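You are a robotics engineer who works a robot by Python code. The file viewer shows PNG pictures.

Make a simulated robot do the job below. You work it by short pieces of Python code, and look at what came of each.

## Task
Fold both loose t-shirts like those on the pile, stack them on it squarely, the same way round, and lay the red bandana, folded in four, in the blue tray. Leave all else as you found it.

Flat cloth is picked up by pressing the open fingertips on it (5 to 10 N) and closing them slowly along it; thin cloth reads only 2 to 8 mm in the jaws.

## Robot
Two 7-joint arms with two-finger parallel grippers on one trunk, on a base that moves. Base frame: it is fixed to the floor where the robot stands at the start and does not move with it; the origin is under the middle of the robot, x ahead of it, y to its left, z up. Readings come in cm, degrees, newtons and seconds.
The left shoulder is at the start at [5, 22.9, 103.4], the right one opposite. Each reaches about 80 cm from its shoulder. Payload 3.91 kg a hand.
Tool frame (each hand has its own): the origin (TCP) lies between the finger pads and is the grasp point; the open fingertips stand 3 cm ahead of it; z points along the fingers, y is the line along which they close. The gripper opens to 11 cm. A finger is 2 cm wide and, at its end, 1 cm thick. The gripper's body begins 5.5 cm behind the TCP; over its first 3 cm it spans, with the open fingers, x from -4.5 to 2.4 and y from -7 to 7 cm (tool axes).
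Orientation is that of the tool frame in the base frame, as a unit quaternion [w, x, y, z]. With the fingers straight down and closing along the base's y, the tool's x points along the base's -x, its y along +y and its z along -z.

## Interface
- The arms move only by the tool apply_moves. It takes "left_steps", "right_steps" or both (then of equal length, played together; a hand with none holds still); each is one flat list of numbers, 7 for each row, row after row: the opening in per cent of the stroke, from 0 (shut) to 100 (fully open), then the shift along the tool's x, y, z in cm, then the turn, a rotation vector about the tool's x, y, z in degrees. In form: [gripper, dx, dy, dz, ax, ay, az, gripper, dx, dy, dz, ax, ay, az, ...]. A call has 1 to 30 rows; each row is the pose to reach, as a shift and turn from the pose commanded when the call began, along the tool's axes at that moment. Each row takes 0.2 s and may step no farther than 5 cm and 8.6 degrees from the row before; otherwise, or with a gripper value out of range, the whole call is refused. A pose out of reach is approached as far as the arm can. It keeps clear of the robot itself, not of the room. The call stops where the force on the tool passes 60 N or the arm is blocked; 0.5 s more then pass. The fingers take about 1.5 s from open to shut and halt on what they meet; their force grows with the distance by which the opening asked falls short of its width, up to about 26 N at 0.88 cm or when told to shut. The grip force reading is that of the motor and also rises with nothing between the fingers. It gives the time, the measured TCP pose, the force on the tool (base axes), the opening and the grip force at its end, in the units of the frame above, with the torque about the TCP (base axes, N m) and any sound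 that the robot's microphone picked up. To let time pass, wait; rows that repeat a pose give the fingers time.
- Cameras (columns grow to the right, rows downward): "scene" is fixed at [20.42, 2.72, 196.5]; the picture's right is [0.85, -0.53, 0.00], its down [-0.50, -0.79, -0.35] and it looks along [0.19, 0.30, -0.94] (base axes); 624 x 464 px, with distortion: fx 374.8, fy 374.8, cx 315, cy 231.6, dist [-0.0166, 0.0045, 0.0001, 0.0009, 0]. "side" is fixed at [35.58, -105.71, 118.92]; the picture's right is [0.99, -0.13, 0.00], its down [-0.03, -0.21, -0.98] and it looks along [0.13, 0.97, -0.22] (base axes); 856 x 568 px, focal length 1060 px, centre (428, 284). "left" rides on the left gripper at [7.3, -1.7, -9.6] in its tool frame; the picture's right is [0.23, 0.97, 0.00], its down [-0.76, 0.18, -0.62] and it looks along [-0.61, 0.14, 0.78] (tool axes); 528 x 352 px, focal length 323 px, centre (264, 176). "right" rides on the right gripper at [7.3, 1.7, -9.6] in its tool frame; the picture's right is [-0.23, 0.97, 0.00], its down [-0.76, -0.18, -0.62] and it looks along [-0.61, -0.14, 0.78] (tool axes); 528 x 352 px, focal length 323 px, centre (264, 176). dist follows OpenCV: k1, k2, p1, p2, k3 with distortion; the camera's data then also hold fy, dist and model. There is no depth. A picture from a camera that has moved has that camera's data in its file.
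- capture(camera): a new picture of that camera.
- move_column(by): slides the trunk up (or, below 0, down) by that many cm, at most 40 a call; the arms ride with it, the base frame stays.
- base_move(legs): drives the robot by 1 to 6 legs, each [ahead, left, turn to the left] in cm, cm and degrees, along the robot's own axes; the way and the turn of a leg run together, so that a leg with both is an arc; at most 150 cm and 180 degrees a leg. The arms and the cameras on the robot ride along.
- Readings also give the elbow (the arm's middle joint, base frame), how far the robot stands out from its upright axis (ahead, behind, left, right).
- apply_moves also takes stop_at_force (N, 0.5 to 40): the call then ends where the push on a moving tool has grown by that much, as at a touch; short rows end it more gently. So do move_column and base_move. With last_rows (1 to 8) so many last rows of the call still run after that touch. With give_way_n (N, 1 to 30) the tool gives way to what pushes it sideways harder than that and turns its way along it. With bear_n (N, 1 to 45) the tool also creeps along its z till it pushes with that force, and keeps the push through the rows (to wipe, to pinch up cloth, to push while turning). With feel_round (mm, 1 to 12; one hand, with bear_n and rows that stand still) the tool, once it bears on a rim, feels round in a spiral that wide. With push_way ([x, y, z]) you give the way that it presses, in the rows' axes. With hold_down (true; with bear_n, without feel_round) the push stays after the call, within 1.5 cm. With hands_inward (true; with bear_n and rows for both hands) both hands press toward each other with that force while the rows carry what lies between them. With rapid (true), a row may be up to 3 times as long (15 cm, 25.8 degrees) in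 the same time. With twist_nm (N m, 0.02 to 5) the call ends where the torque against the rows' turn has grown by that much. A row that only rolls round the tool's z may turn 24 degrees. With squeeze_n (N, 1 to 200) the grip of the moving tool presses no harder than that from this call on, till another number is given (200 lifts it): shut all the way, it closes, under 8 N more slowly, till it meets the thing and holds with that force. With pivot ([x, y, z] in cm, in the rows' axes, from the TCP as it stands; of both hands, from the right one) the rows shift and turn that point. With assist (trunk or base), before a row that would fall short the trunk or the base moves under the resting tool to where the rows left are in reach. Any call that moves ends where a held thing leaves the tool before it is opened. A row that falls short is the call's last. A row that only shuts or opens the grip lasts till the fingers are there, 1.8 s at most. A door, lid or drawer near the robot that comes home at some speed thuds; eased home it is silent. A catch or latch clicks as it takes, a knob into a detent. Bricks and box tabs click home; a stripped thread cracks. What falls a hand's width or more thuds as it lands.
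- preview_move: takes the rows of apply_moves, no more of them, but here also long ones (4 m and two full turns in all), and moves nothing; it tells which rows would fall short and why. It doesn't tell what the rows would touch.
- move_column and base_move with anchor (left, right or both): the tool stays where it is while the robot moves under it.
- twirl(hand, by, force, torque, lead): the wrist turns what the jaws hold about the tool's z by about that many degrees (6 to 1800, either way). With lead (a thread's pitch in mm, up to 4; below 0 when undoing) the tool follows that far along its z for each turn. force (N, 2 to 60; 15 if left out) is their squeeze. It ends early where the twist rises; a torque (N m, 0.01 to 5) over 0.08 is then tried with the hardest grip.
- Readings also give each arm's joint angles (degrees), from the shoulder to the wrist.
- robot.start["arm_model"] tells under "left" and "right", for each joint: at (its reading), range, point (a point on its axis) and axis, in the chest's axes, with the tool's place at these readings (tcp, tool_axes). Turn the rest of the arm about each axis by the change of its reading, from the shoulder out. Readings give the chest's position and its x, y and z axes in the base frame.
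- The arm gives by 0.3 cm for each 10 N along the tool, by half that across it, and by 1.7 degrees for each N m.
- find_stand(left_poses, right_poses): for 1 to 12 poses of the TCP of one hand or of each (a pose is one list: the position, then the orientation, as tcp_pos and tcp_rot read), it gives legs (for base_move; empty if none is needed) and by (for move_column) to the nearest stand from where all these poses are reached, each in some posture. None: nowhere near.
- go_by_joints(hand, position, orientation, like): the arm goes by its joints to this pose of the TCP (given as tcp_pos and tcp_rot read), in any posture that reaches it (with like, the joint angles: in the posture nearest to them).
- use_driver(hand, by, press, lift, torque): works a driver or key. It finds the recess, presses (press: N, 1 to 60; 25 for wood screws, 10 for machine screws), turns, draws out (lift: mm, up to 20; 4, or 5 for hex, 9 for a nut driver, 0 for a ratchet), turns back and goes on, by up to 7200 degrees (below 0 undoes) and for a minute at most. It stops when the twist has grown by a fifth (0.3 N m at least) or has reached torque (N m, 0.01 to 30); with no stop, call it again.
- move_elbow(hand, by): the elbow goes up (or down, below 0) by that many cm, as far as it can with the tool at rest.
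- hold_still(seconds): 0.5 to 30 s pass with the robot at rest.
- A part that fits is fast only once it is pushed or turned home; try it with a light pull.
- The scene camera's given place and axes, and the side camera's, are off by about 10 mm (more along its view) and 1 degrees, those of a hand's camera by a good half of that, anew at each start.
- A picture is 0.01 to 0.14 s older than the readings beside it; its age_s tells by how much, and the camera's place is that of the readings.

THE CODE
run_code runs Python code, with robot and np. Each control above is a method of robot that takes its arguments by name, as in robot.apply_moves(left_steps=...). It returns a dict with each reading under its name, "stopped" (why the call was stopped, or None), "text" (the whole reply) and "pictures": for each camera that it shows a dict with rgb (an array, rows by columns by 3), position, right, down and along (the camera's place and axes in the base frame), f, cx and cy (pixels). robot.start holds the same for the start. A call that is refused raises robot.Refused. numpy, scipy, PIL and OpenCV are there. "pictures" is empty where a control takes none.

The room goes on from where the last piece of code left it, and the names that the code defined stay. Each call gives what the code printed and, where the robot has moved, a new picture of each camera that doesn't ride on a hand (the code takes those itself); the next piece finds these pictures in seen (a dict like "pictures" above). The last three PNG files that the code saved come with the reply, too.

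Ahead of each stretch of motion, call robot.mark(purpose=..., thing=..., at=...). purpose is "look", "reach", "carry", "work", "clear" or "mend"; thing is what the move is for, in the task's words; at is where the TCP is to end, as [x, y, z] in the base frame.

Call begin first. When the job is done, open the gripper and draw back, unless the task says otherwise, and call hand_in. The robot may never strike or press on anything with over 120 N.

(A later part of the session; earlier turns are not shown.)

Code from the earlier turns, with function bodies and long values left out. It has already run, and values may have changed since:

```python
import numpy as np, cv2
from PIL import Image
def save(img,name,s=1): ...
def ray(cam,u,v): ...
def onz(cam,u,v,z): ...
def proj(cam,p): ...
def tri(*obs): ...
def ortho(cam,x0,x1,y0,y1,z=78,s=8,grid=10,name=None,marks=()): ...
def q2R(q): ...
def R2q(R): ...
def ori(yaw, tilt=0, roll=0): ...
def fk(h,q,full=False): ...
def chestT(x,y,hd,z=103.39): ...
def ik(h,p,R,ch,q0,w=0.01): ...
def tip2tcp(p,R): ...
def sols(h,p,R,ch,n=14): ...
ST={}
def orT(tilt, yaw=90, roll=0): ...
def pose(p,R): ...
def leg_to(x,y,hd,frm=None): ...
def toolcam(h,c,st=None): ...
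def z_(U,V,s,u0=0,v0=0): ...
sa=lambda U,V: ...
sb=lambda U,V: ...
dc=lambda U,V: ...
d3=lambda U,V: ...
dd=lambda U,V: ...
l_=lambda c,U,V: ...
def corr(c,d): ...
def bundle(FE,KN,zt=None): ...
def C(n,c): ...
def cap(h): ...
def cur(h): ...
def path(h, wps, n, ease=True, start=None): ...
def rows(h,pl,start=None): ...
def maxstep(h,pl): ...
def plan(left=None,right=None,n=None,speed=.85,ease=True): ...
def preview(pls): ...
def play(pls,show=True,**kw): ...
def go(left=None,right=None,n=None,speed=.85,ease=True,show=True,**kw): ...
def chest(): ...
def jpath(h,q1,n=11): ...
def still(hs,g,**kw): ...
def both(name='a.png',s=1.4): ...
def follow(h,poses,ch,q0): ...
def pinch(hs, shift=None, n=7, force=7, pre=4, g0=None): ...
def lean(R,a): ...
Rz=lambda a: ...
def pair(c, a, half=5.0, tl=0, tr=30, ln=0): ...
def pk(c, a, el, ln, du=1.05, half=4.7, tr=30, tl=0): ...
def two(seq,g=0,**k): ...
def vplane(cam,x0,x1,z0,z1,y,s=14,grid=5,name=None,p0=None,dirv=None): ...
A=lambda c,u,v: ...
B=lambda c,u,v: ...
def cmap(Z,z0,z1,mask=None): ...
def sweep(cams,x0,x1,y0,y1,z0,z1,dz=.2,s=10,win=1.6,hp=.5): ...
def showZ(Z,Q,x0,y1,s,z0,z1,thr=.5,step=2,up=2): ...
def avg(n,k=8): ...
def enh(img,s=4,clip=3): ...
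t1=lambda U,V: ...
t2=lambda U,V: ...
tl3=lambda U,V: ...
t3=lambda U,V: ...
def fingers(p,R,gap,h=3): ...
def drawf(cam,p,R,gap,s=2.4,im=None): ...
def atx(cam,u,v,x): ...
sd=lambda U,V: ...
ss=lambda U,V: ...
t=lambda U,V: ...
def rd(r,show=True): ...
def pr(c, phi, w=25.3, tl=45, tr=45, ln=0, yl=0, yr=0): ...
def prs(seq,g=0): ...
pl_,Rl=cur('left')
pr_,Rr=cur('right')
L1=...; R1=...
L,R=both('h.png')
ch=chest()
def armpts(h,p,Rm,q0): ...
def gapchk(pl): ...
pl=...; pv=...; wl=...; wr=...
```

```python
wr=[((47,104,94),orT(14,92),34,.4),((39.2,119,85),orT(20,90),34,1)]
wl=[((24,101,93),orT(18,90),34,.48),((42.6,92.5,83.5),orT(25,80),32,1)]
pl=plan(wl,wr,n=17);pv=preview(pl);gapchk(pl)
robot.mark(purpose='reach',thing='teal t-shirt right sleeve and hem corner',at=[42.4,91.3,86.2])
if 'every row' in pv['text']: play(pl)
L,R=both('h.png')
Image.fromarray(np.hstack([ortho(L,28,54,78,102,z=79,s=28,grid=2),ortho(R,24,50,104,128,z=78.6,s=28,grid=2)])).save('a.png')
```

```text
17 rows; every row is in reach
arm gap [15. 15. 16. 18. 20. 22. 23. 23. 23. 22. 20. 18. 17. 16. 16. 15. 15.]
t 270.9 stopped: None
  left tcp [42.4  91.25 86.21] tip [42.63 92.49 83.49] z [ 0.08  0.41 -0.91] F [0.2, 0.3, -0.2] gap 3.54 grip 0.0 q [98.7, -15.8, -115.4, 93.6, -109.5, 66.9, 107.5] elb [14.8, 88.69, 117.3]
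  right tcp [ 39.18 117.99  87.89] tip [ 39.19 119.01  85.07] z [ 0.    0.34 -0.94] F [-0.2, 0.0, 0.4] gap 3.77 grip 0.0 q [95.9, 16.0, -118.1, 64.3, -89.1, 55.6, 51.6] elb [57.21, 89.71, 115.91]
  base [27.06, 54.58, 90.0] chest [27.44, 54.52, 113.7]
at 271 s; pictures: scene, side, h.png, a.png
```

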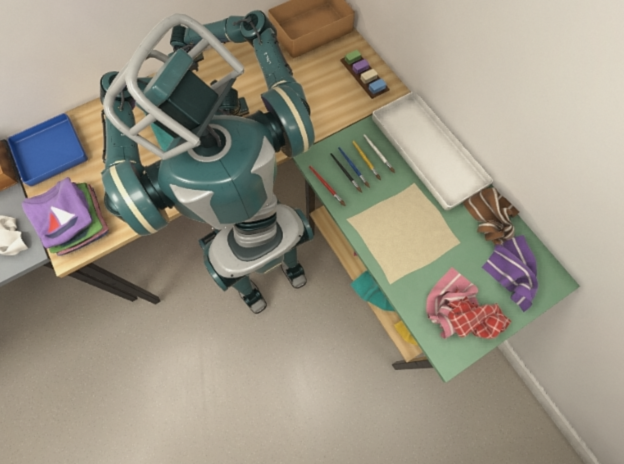

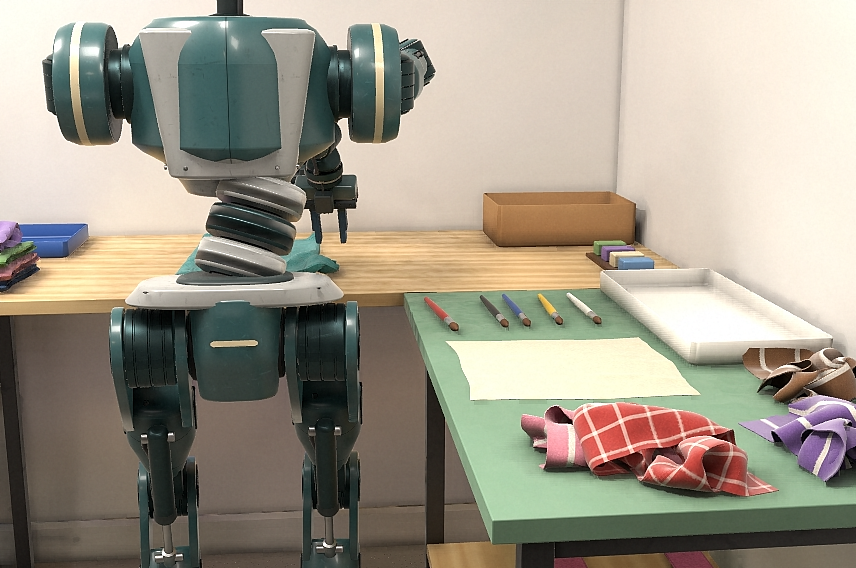

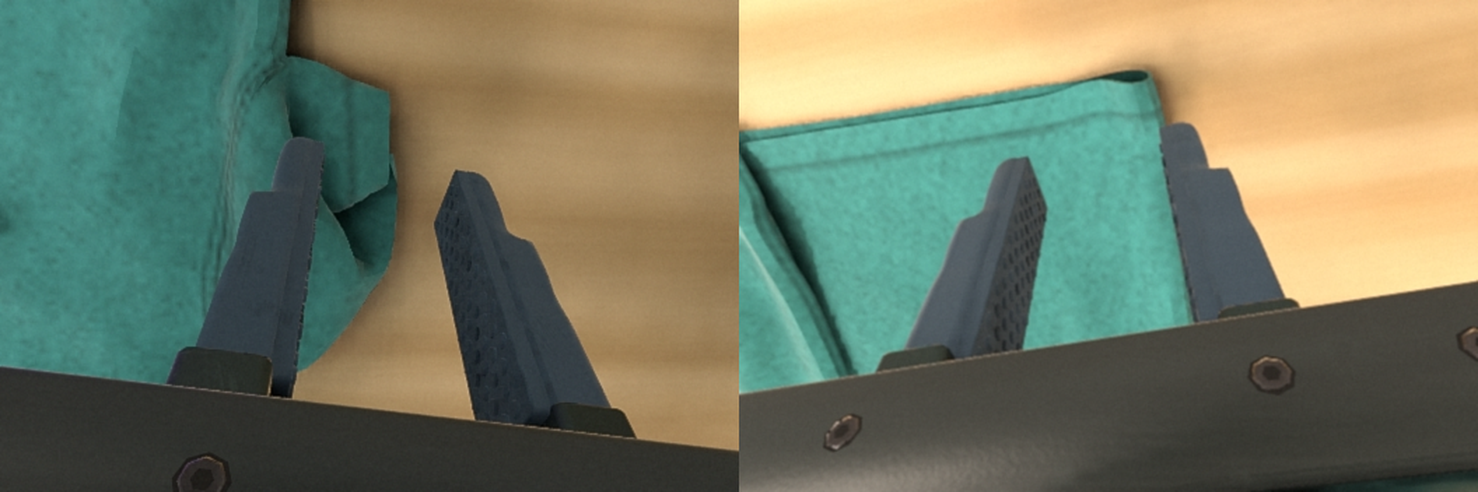

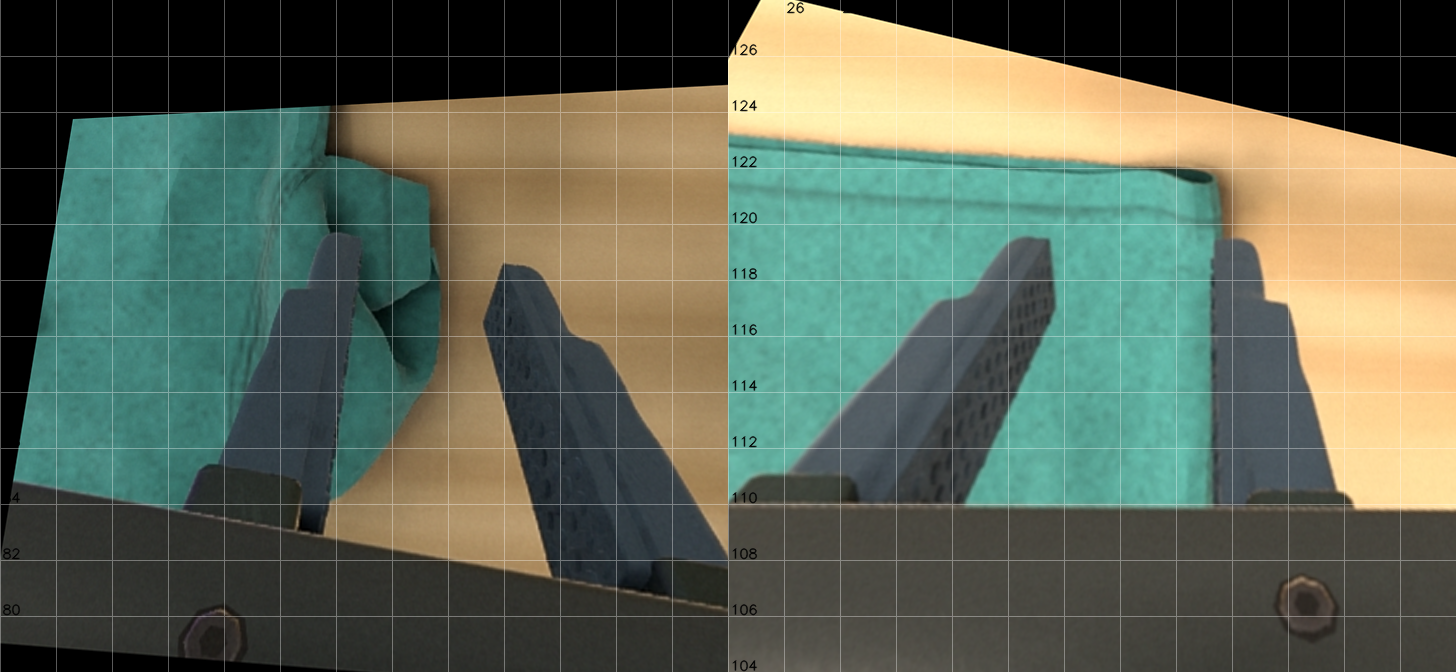

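```python
robot.mark(purpose='reach',thing='teal t-shirt right sleeve and hem corner',at=[42.5,91,81.6])
r=go(left=[((42.75,92.2,79.6),orT(25,82),32)],right=[((40.45,119.0,79.3),orT(20,90),34)],n=6,show=False)
r=pinch(['left','right'],{'left':[-1.72,.24,0],'right':[-1.85,0,0]},force=5)
L,R=both('h.png')
```

```text
t 275.1 stopped: None
  left tcp [40.93 91.62 81.52] tip [41.11 92.89 78.81] z [ 0.06  0.42 -0.9 ] F [1.2, -0.7, 4.7] gap 0.39 grip 25.3 q [87.4, -12.8, -116.0, 92.0, -120.3, 70.5, 108.7] elb [13.2, 89.3, 111.6]
  right tcp [ 38.7  118.34  81.66] tip [ 38.69 119.39  78.85] z [-0.    0.35 -0.94] F [1.0, -0.3, 4.6] gap 0.37 grip 10.2 q [88.9, 12.2, -120.9, 57.4, -90.5, 49.2, 51.1] elb [55.31, 90.11, 112.19]
  base [27.06, 54.58, 90.0] chest [27.43, 54.49, 113.82]
at 275 s; pictures: scene, side, h.png
```

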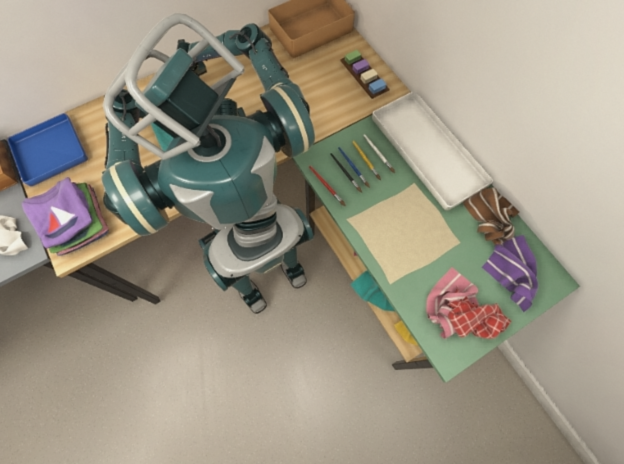

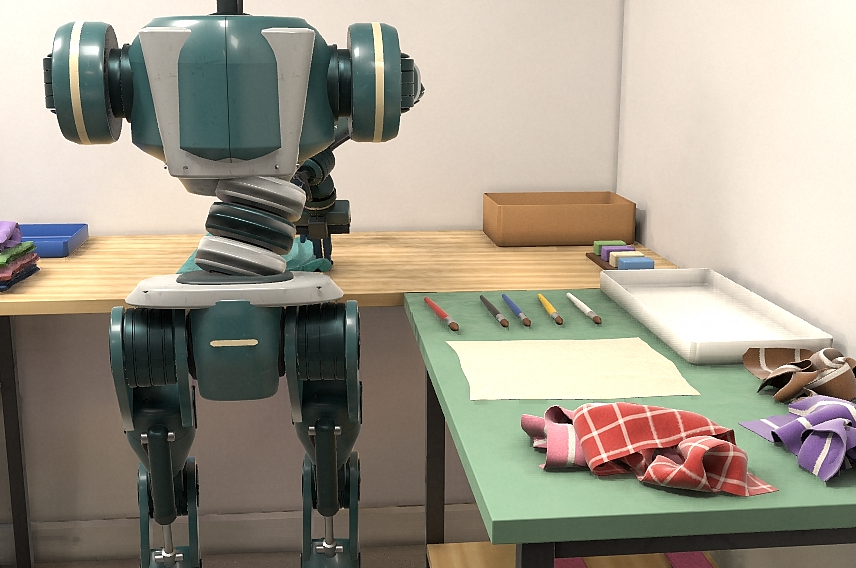

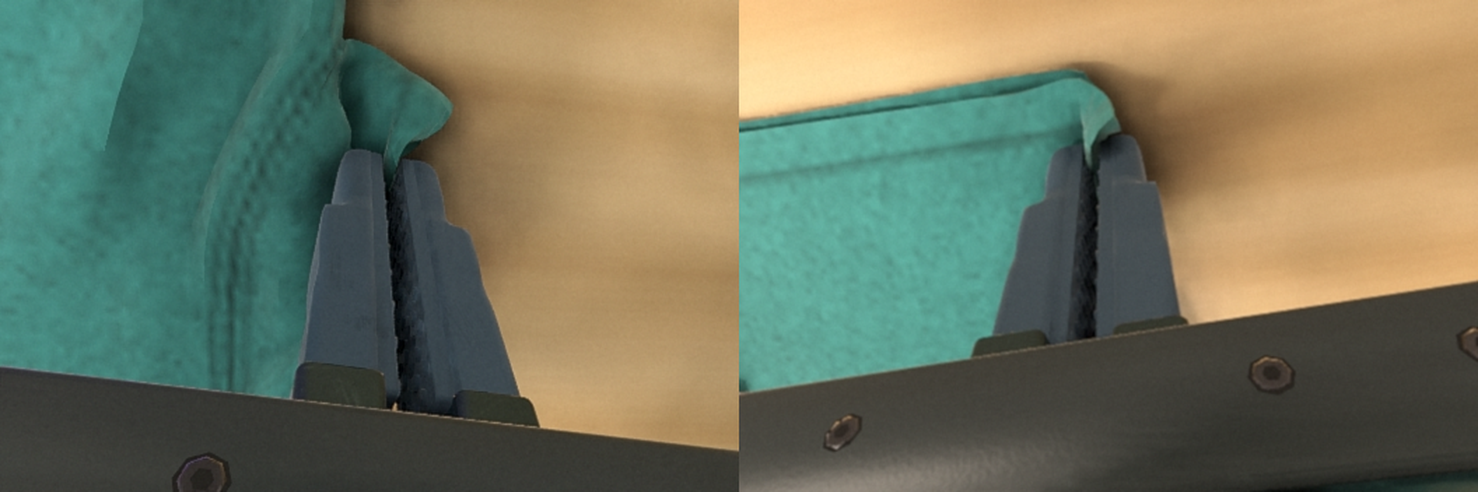

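```python
wl=[((43.2,93.2,82.6),orT(25,80),0,.16),((39.8,93.6,87.3),orT(25,74),0,.36),((32.5,94,89.2),lean(orT(22,66),-5),0,.6),((22.5,94.5,82),lean(orT(18,56),-14),0,1)]
wr=[((38.5,119.4,79.8),orT(20,90),0,.16),((37,119.5,81.8),orT(20,90),0,.36),((34.2,119.6,82.9),orT(20,90),0,.6),((29.6,119.8,80.5),lean(orT(20,90),-5),0,1)]
pl=plan(wl,wr,n=18);pv=preview(pl);ch=chest();gapchk(pl)
robot.mark(purpose='work',thing='teal t-shirt right side',at=[21.3,93.7,84.6])
if 'every row' in pv['text']: play(pl)
L,R=both('h.png')
Image.fromarray(np.hstack([ortho(L,12,40,78,104,z=79.5,s=26,grid=2),ortho(R,12,40,102,128,z=78.8,s=26,grid=2)])).save('a.png')
```

```text
18 rows; every row is in reach
arm gap [15. 14. 13. 12. 11. 11. 10. 11. 11. 12. 13. 14. 14. 15. 16. 16. 17. 17.]
t 279.2 stopped: None
  left tcp [21.24 93.78 84.51] tip [22.41 94.55 81.86] z [ 0.39  0.26 -0.88] F [0.2, 0.1, -0.2] gap 0.37 grip 25.9 q [92.6, 38.2, -118.8, 121.8, -122.9, 43.0, 65.9] elb [-13.21, 85.09, 113.89]
  right tcp [ 29.31 118.66  82.99] tip [ 29.56 119.68  80.18] z [ 0.08  0.34 -0.94] F [0.3, -0.2, 0.5] gap 0.35 grip 9.6 q [86.4, -6.0, -119.5, 39.4, -88.6, 58.9, 50.0] elb [45.4, 90.0, 110.82]
  base [27.06, 54.58, 90.0] chest [27.46, 54.53, 113.73]
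at 280 s; pictures: scene, side, h.png, a.png
```

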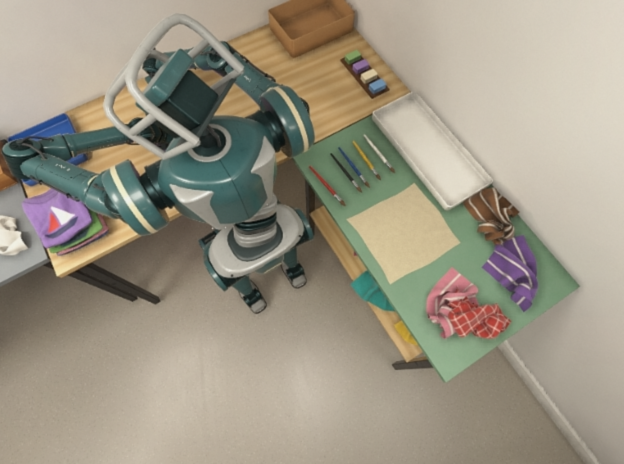

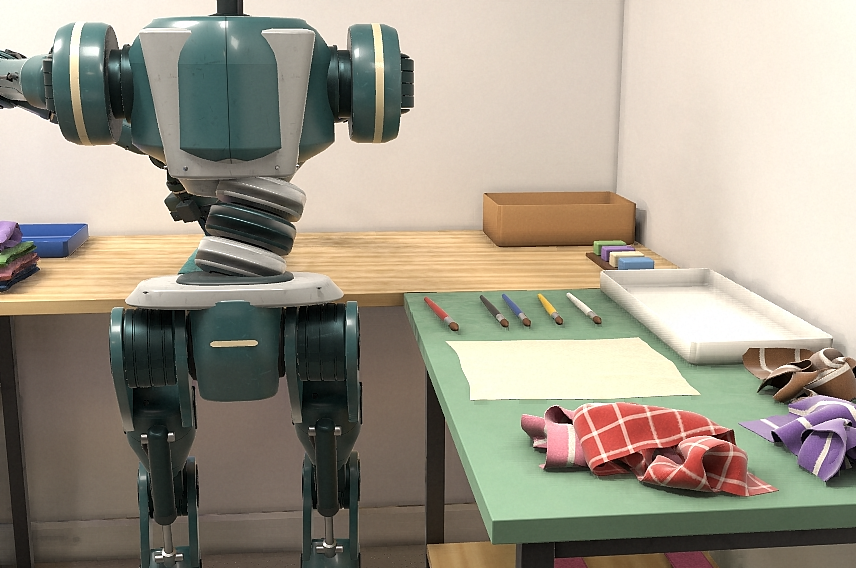

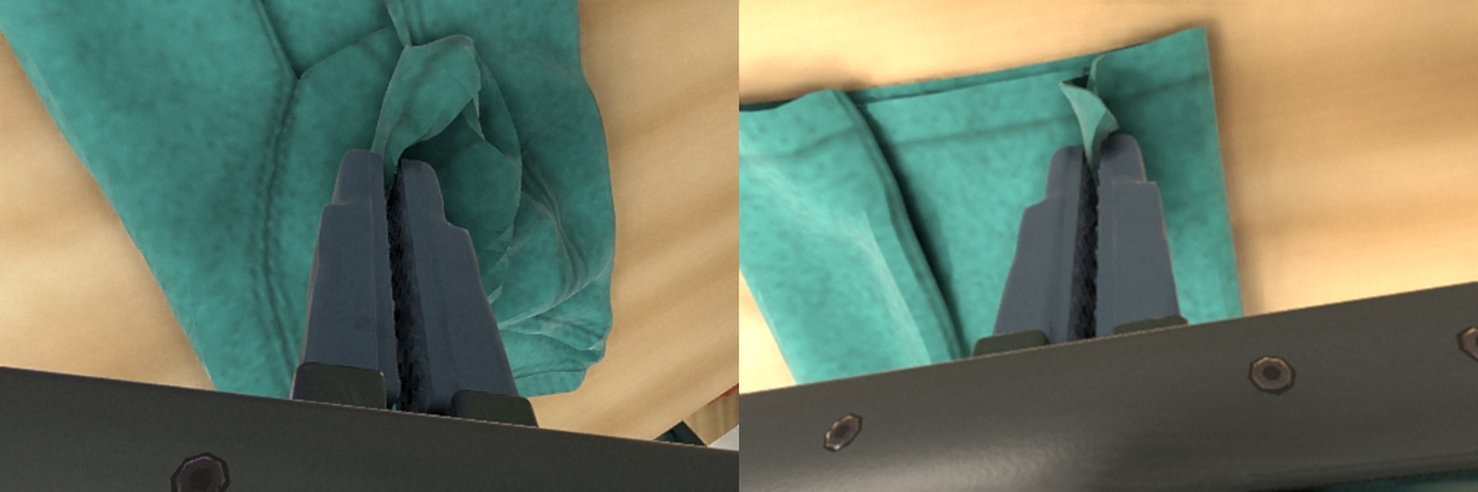

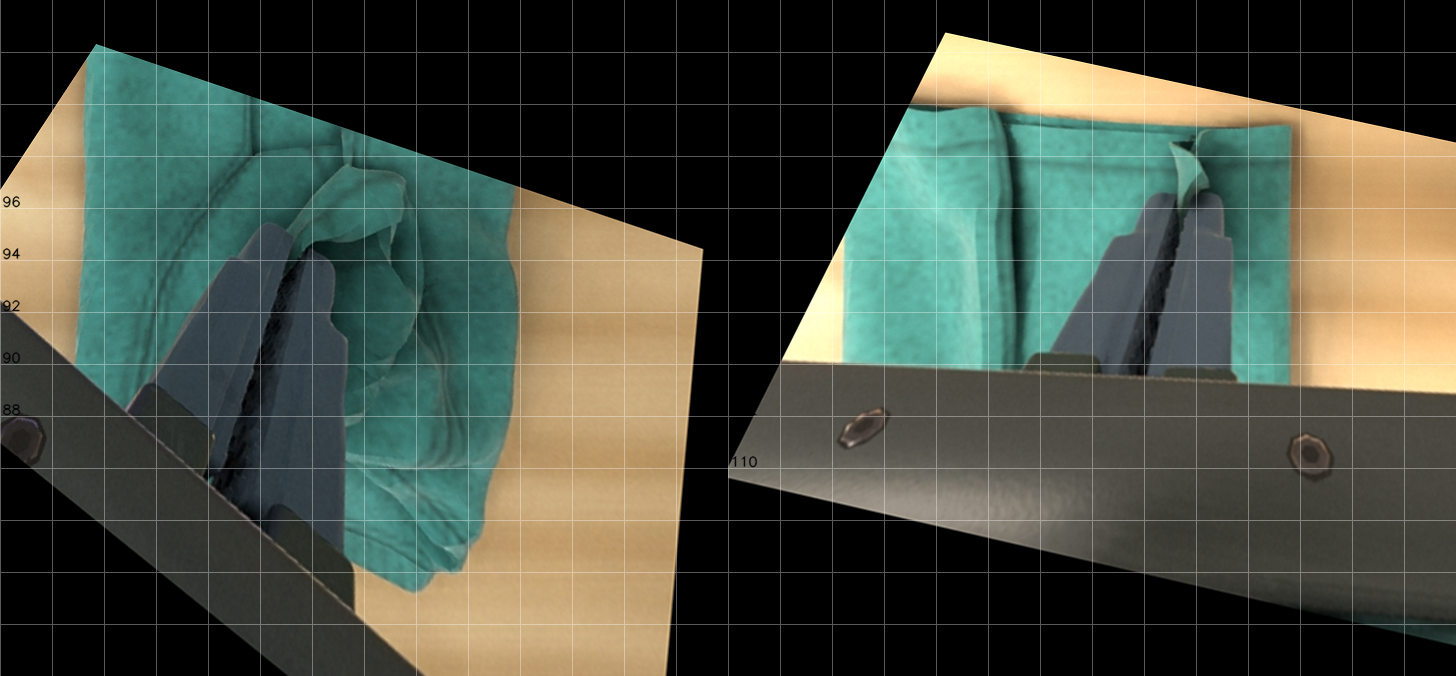

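```python
LA=avg('left',5)
Image.fromarray(enh(LA['rgb'][0:300,200:470],3.4,3)).save('a.png')
SA=avg('scene',3);ortho(SA,5,45,75,128,z=79,s=16,grid=5,name='b.png')
```

```text
at 281 s; pictures: a.png, b.png
```

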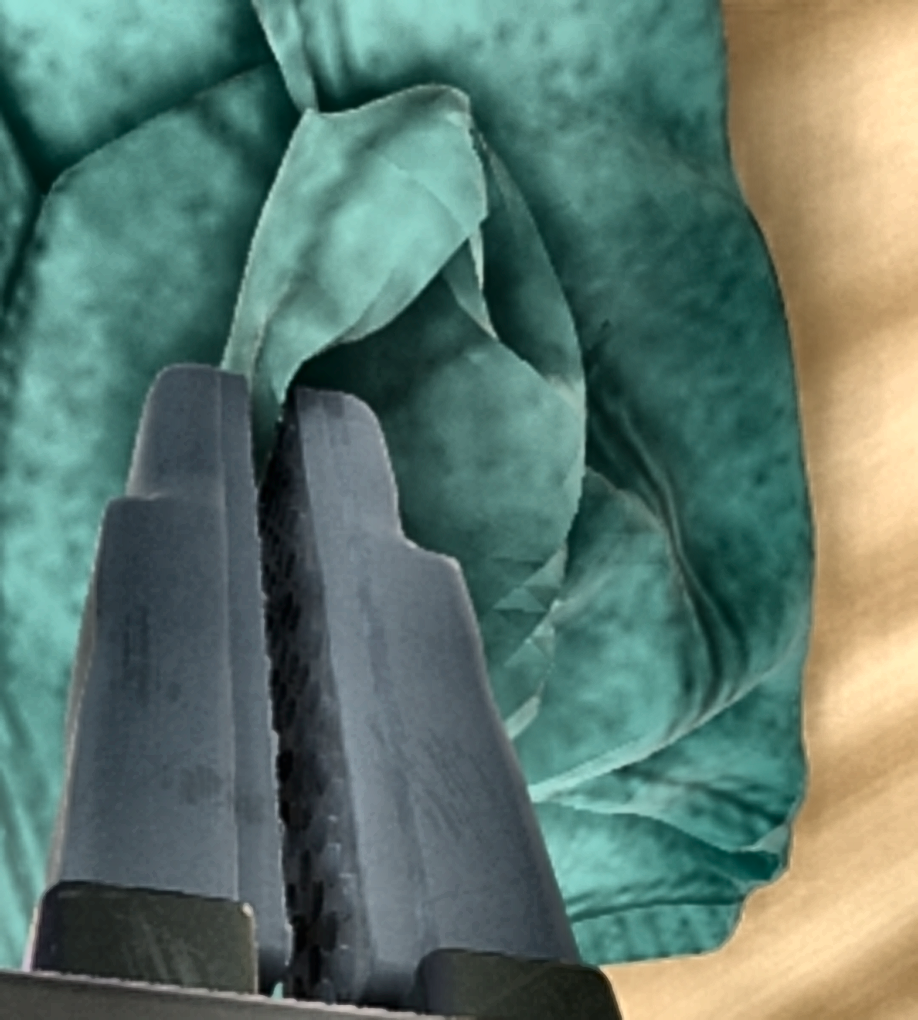

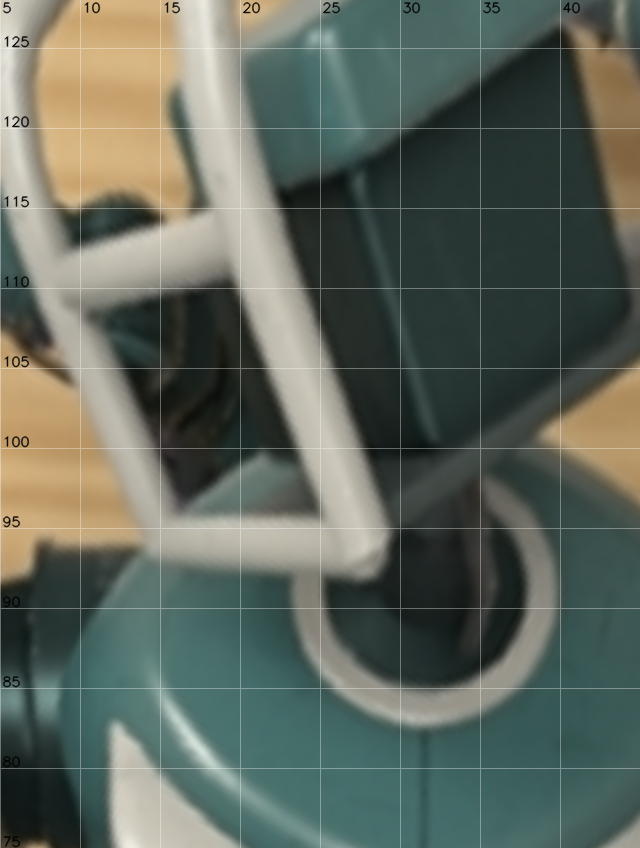

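```python
pl_,Rl=cur('left');pr_,Rr=cur('right')
robot.mark(purpose='mend',thing='teal t-shirt right side',at=[26,91.5,85.5])
wl=[((26,93.3,85),lean(orT(18,62),-10),0,.45),((28.5,92,85),lean(orT(18,66),-8),0,.72),((27,92,83),lean(orT(18,66),-10),0,1)]
wr=[(pr_+[.6,0,.4],Rr,0,.45),(pr_+[1,0,.4],Rr,0,.72),(pr_+[1,0,0],Rr,0,1)]
pl=plan(wl,wr,n=9);pv=preview(pl);gapchk(pl)
if 'every row' in pv['text']: play(pl)
L,R=both('h.png')
Image.fromarray(np.hstack([ortho(L,12,40,78,104,z=79.5,s=26,grid=2),ortho(R,12,40,102,128,z=78.8,s=26,grid=2)])).save('a.png')
```

```text
9 rows; every row is in reach
arm gap [16. 15. 15. 14. 14. 13. 14. 15. 15.]
t 282.8 stopped: None
  left tcp [26.18 91.14 85.74] tip [27.05 91.98 83.  ] z [ 0.29  0.28 -0.91] F [0.1, 0.1, -0.7] gap 0.39 grip 26.3 q [91.6, 26.1, -113.8, 123.2, -124.4, 57.2, 86.2] elb [-7.4, 88.31, 113.81]
  right tcp [ 30.34 118.66  82.96] tip [ 30.59 119.68  80.15] z [ 0.08  0.34 -0.94] F [-0.2, -0.1, 0.7] gap 0.35 grip 9.9 q [86.9, -4.1, -119.7, 41.7, -89.0, 58.3, 50.5] elb [46.39, 90.21, 111.09]
  base [27.06, 54.58, 90.0] chest [27.46, 54.53, 113.78]
at 283 s; pictures: scene, side, h.png, a.png
```

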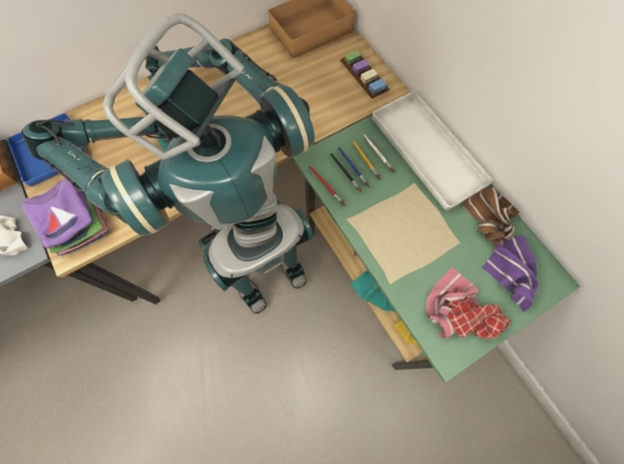

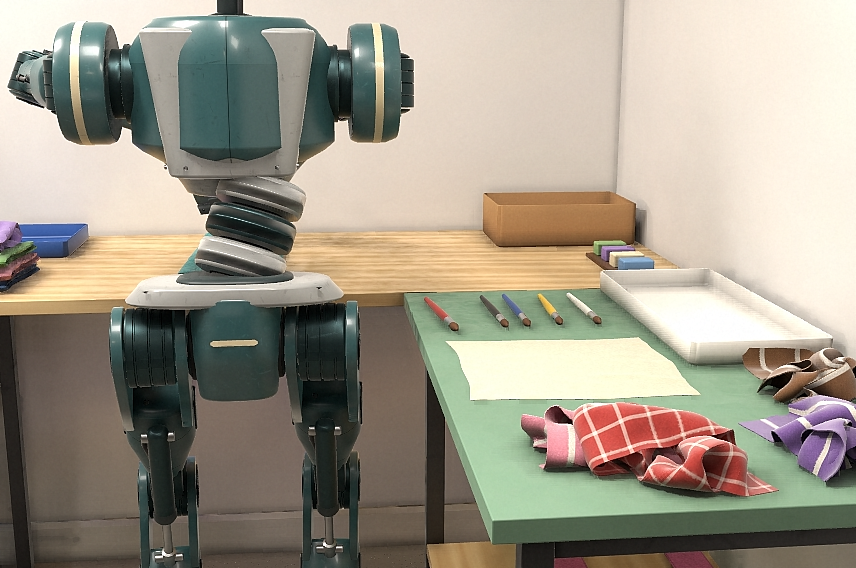

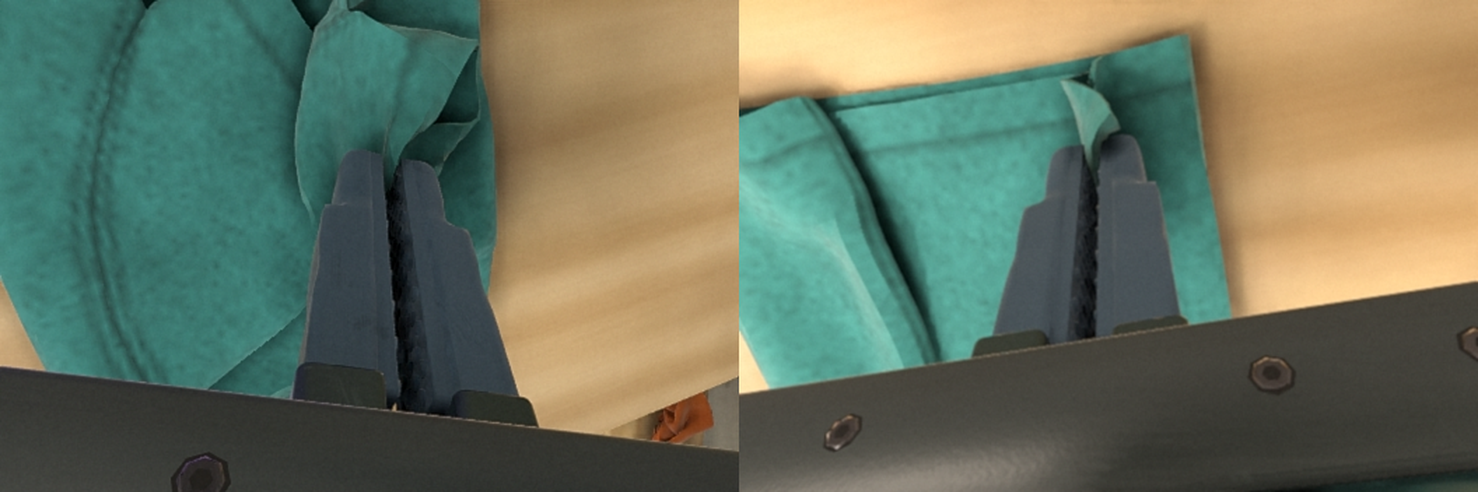

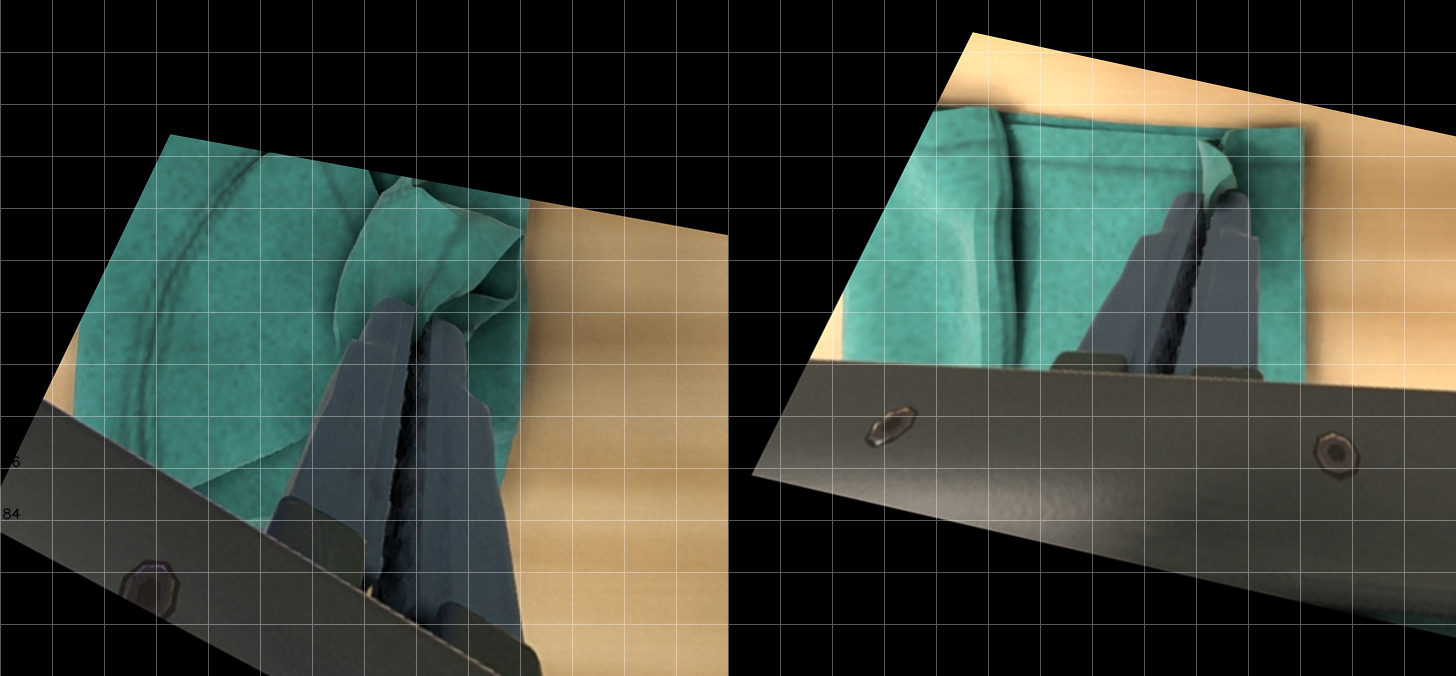

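```python
pl_,Rl=cur('left');pr_,Rr=cur('right')
robot.mark(purpose='clear',thing='teal t-shirt right side',at=[23,93,95])
wl=[((25,92.8,83),Rl,3,.15),((23.4,93.4,82.8),Rl,28,.42),((21,93.8,84.5),Rl,36,.66),((21,94,91),orT(18,80),40,1)]
wr=[(pr_+[-.6,0,0],Rr,12,.15),(pr_+[-1.9,0,0],Rr,30,.42),(pr_+[-4.2,-.5,1.3],Rr,34,.66),((29.5,118.5,87),orT(20,90),40,1)]
pl=plan(wl,wr,n=13,ease=False);pv=preview(pl);gapchk(pl)
if 'every row' in pv['text']: play(pl)
L,R=both('h.png')
Image.fromarray(np.hstack([ortho(L,12,40,76,102,z=79.5,s=26,grid=2),ortho(R,12,40,102,128,z=78.8,s=26,grid=2)])).save('a.png')
```

```text
13 rows; every row is in reach
arm gap [15. 15. 15. 15. 15. 15. 15. 15. 15. 15. 15. 15. 16.]
t 286.6 stopped: None
  left tcp [20.82 93.01 93.85] tip [20.99 93.92 91.  ] z [ 0.06  0.3  -0.95] F [0.3, 0.2, -0.1] gap 4.37 grip 0.3 q [106.2, 29.3, -110.2, 125.2, -103.9, 70.7, 88.8] elb [-8.91, 86.71, 120.9]
  right tcp [ 29.53 117.59  89.78] tip [ 29.53 118.6   86.96] z [ 0.    0.34 -0.94] F [-0.2, -0.2, 0.6] gap 4.28 grip 0.0 q [95.4, 2.1, -115.7, 54.5, -86.9, 60.5, 54.7] elb [49.72, 90.49, 115.8]
  base [27.06, 54.58, 90.0] chest [27.43, 54.55, 113.8]
at 287 s; pictures: scene, side, h.png, a.png
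```

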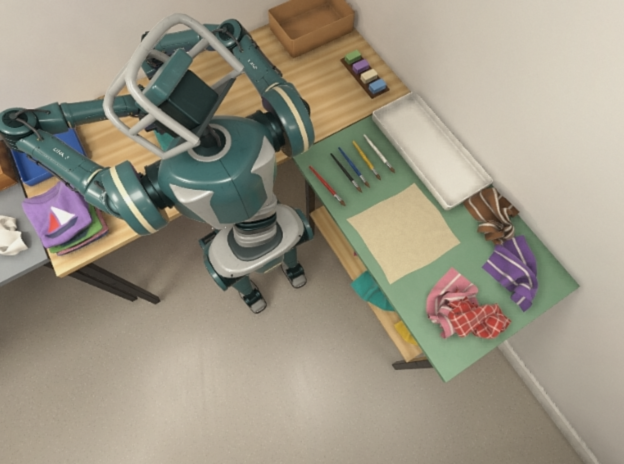

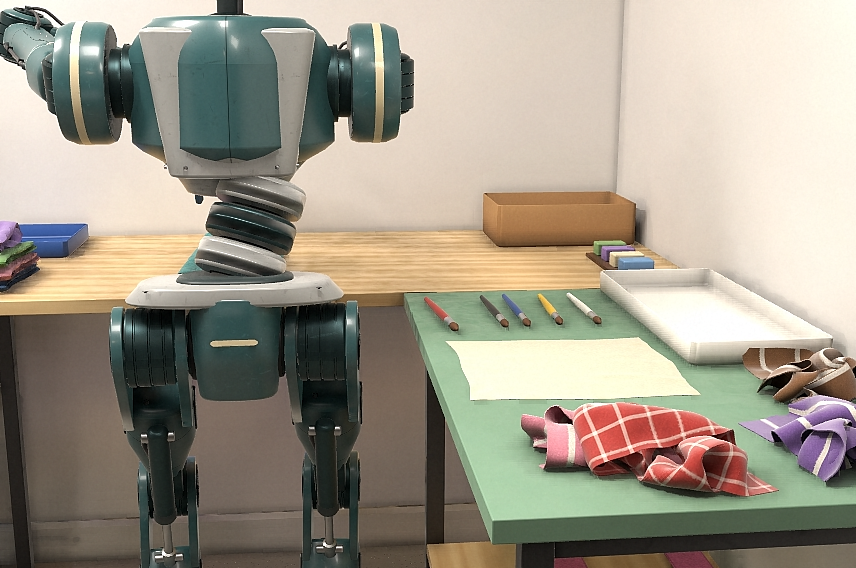

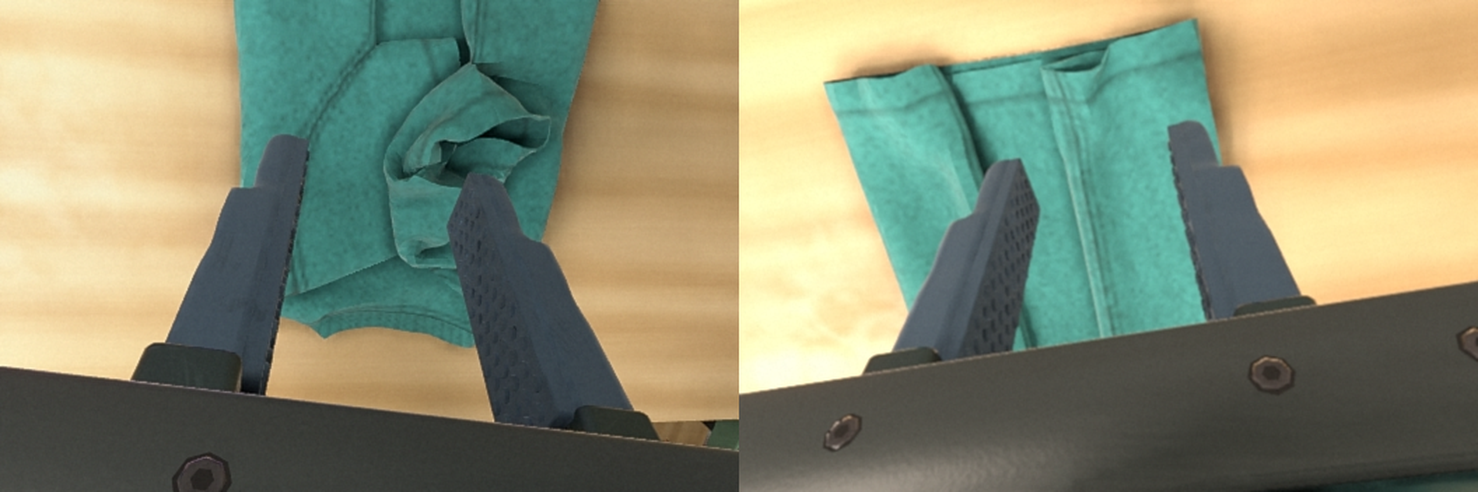

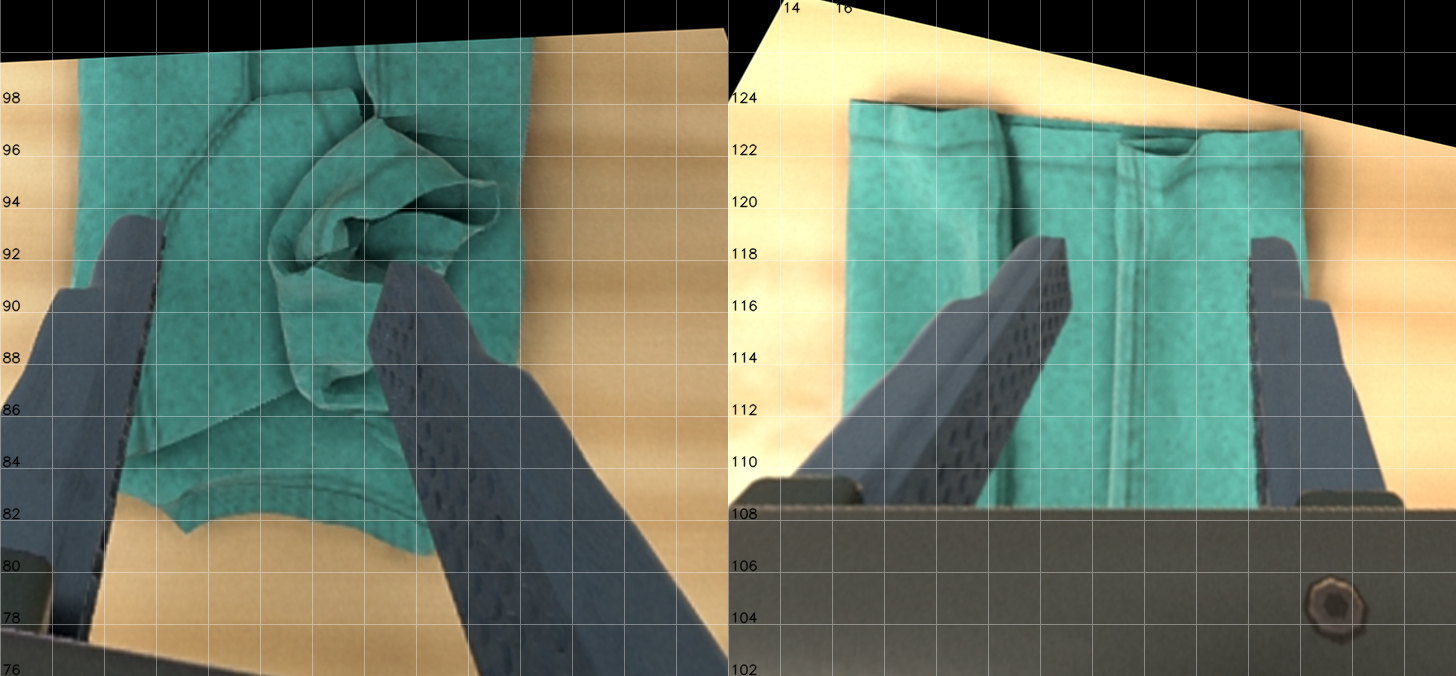

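```python
LB=avg('left',6)
Image.fromarray(enh(LB['rgb'][10:230,240:440],4.5,2.5)).save('a.png')
print(LB['position'])
DA=avg('side',3);save(DA['rgb'][220:290,160:320],'b.png',6)
```

```text
[ 19.35963524  96.91125947 103.42684021]
at 287 s; pictures: a.png, b.png
```

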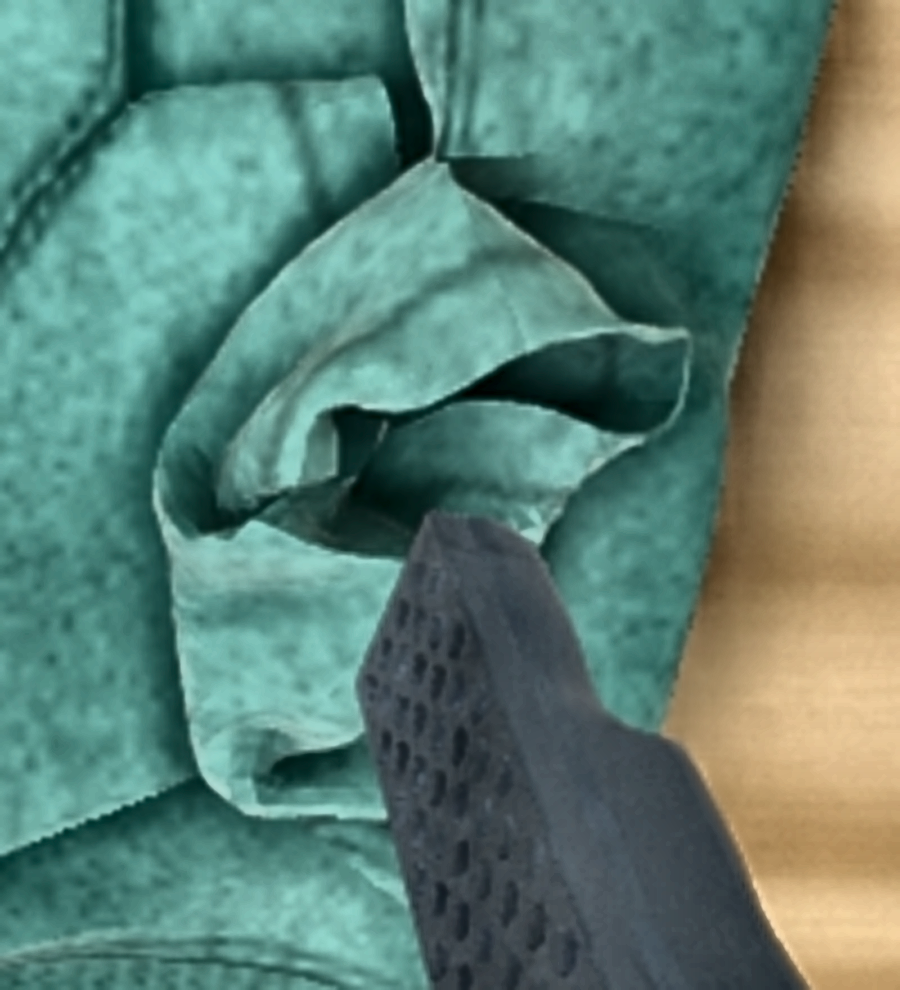

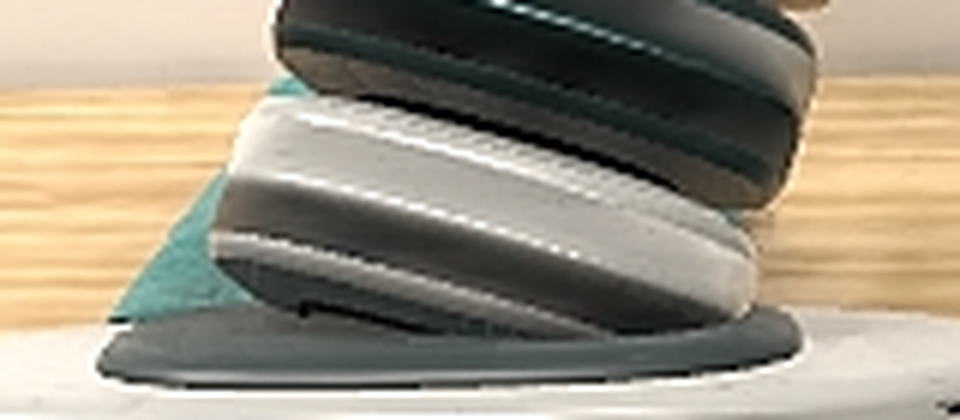

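```python
robot.mark(purpose='mend',thing='teal t-shirt right sleeve',at=[28.5,88,89.5])
pl=plan(left=[((28.5,89,86.7),orT(18,90),38)],n=7);pv=preview(pl)
if 'every row' in pv['text']: play(pl)
LC=avg('left',5)
Image.fromarray(enh(LC['rgb'][0:260,130:430],4,2.5)).save('a.png')
ortho(LC,14,38,78,100,z=81,s=36,grid=2,name='b.png');print(LC['position'])
```

```text
7 rows; every row is in reach
t 288.4 stopped: None
  left tcp [28.52 88.15 89.54] tip [28.52 89.1  86.69] z [-0.    0.32 -0.95] F [0.1, 0.0, 0.0] gap 4.37 grip 0.1 q [99.9, 8.9, -110.1, 121.0, -108.6, 76.7, 116.4] elb [1.6, 90.2, 118.28]
  right tcp [ 29.5  117.57  89.8 ] tip [ 29.5  118.58  86.98] z [-0.    0.34 -0.94] F [-0.1, -0.1, 0.4] gap 4.28 grip 0.2 q [95.5, 2.1, -115.6, 54.6, -86.8, 60.6, 54.7] elb [49.72, 90.49, 115.8]
  base [27.06, 54.58, 90.0] chest [27.43, 54.58, 113.64]
[26.38782112 91.62737847 99.17450438]
at 288 s; pictures: scene, side, a.png, b.png
```

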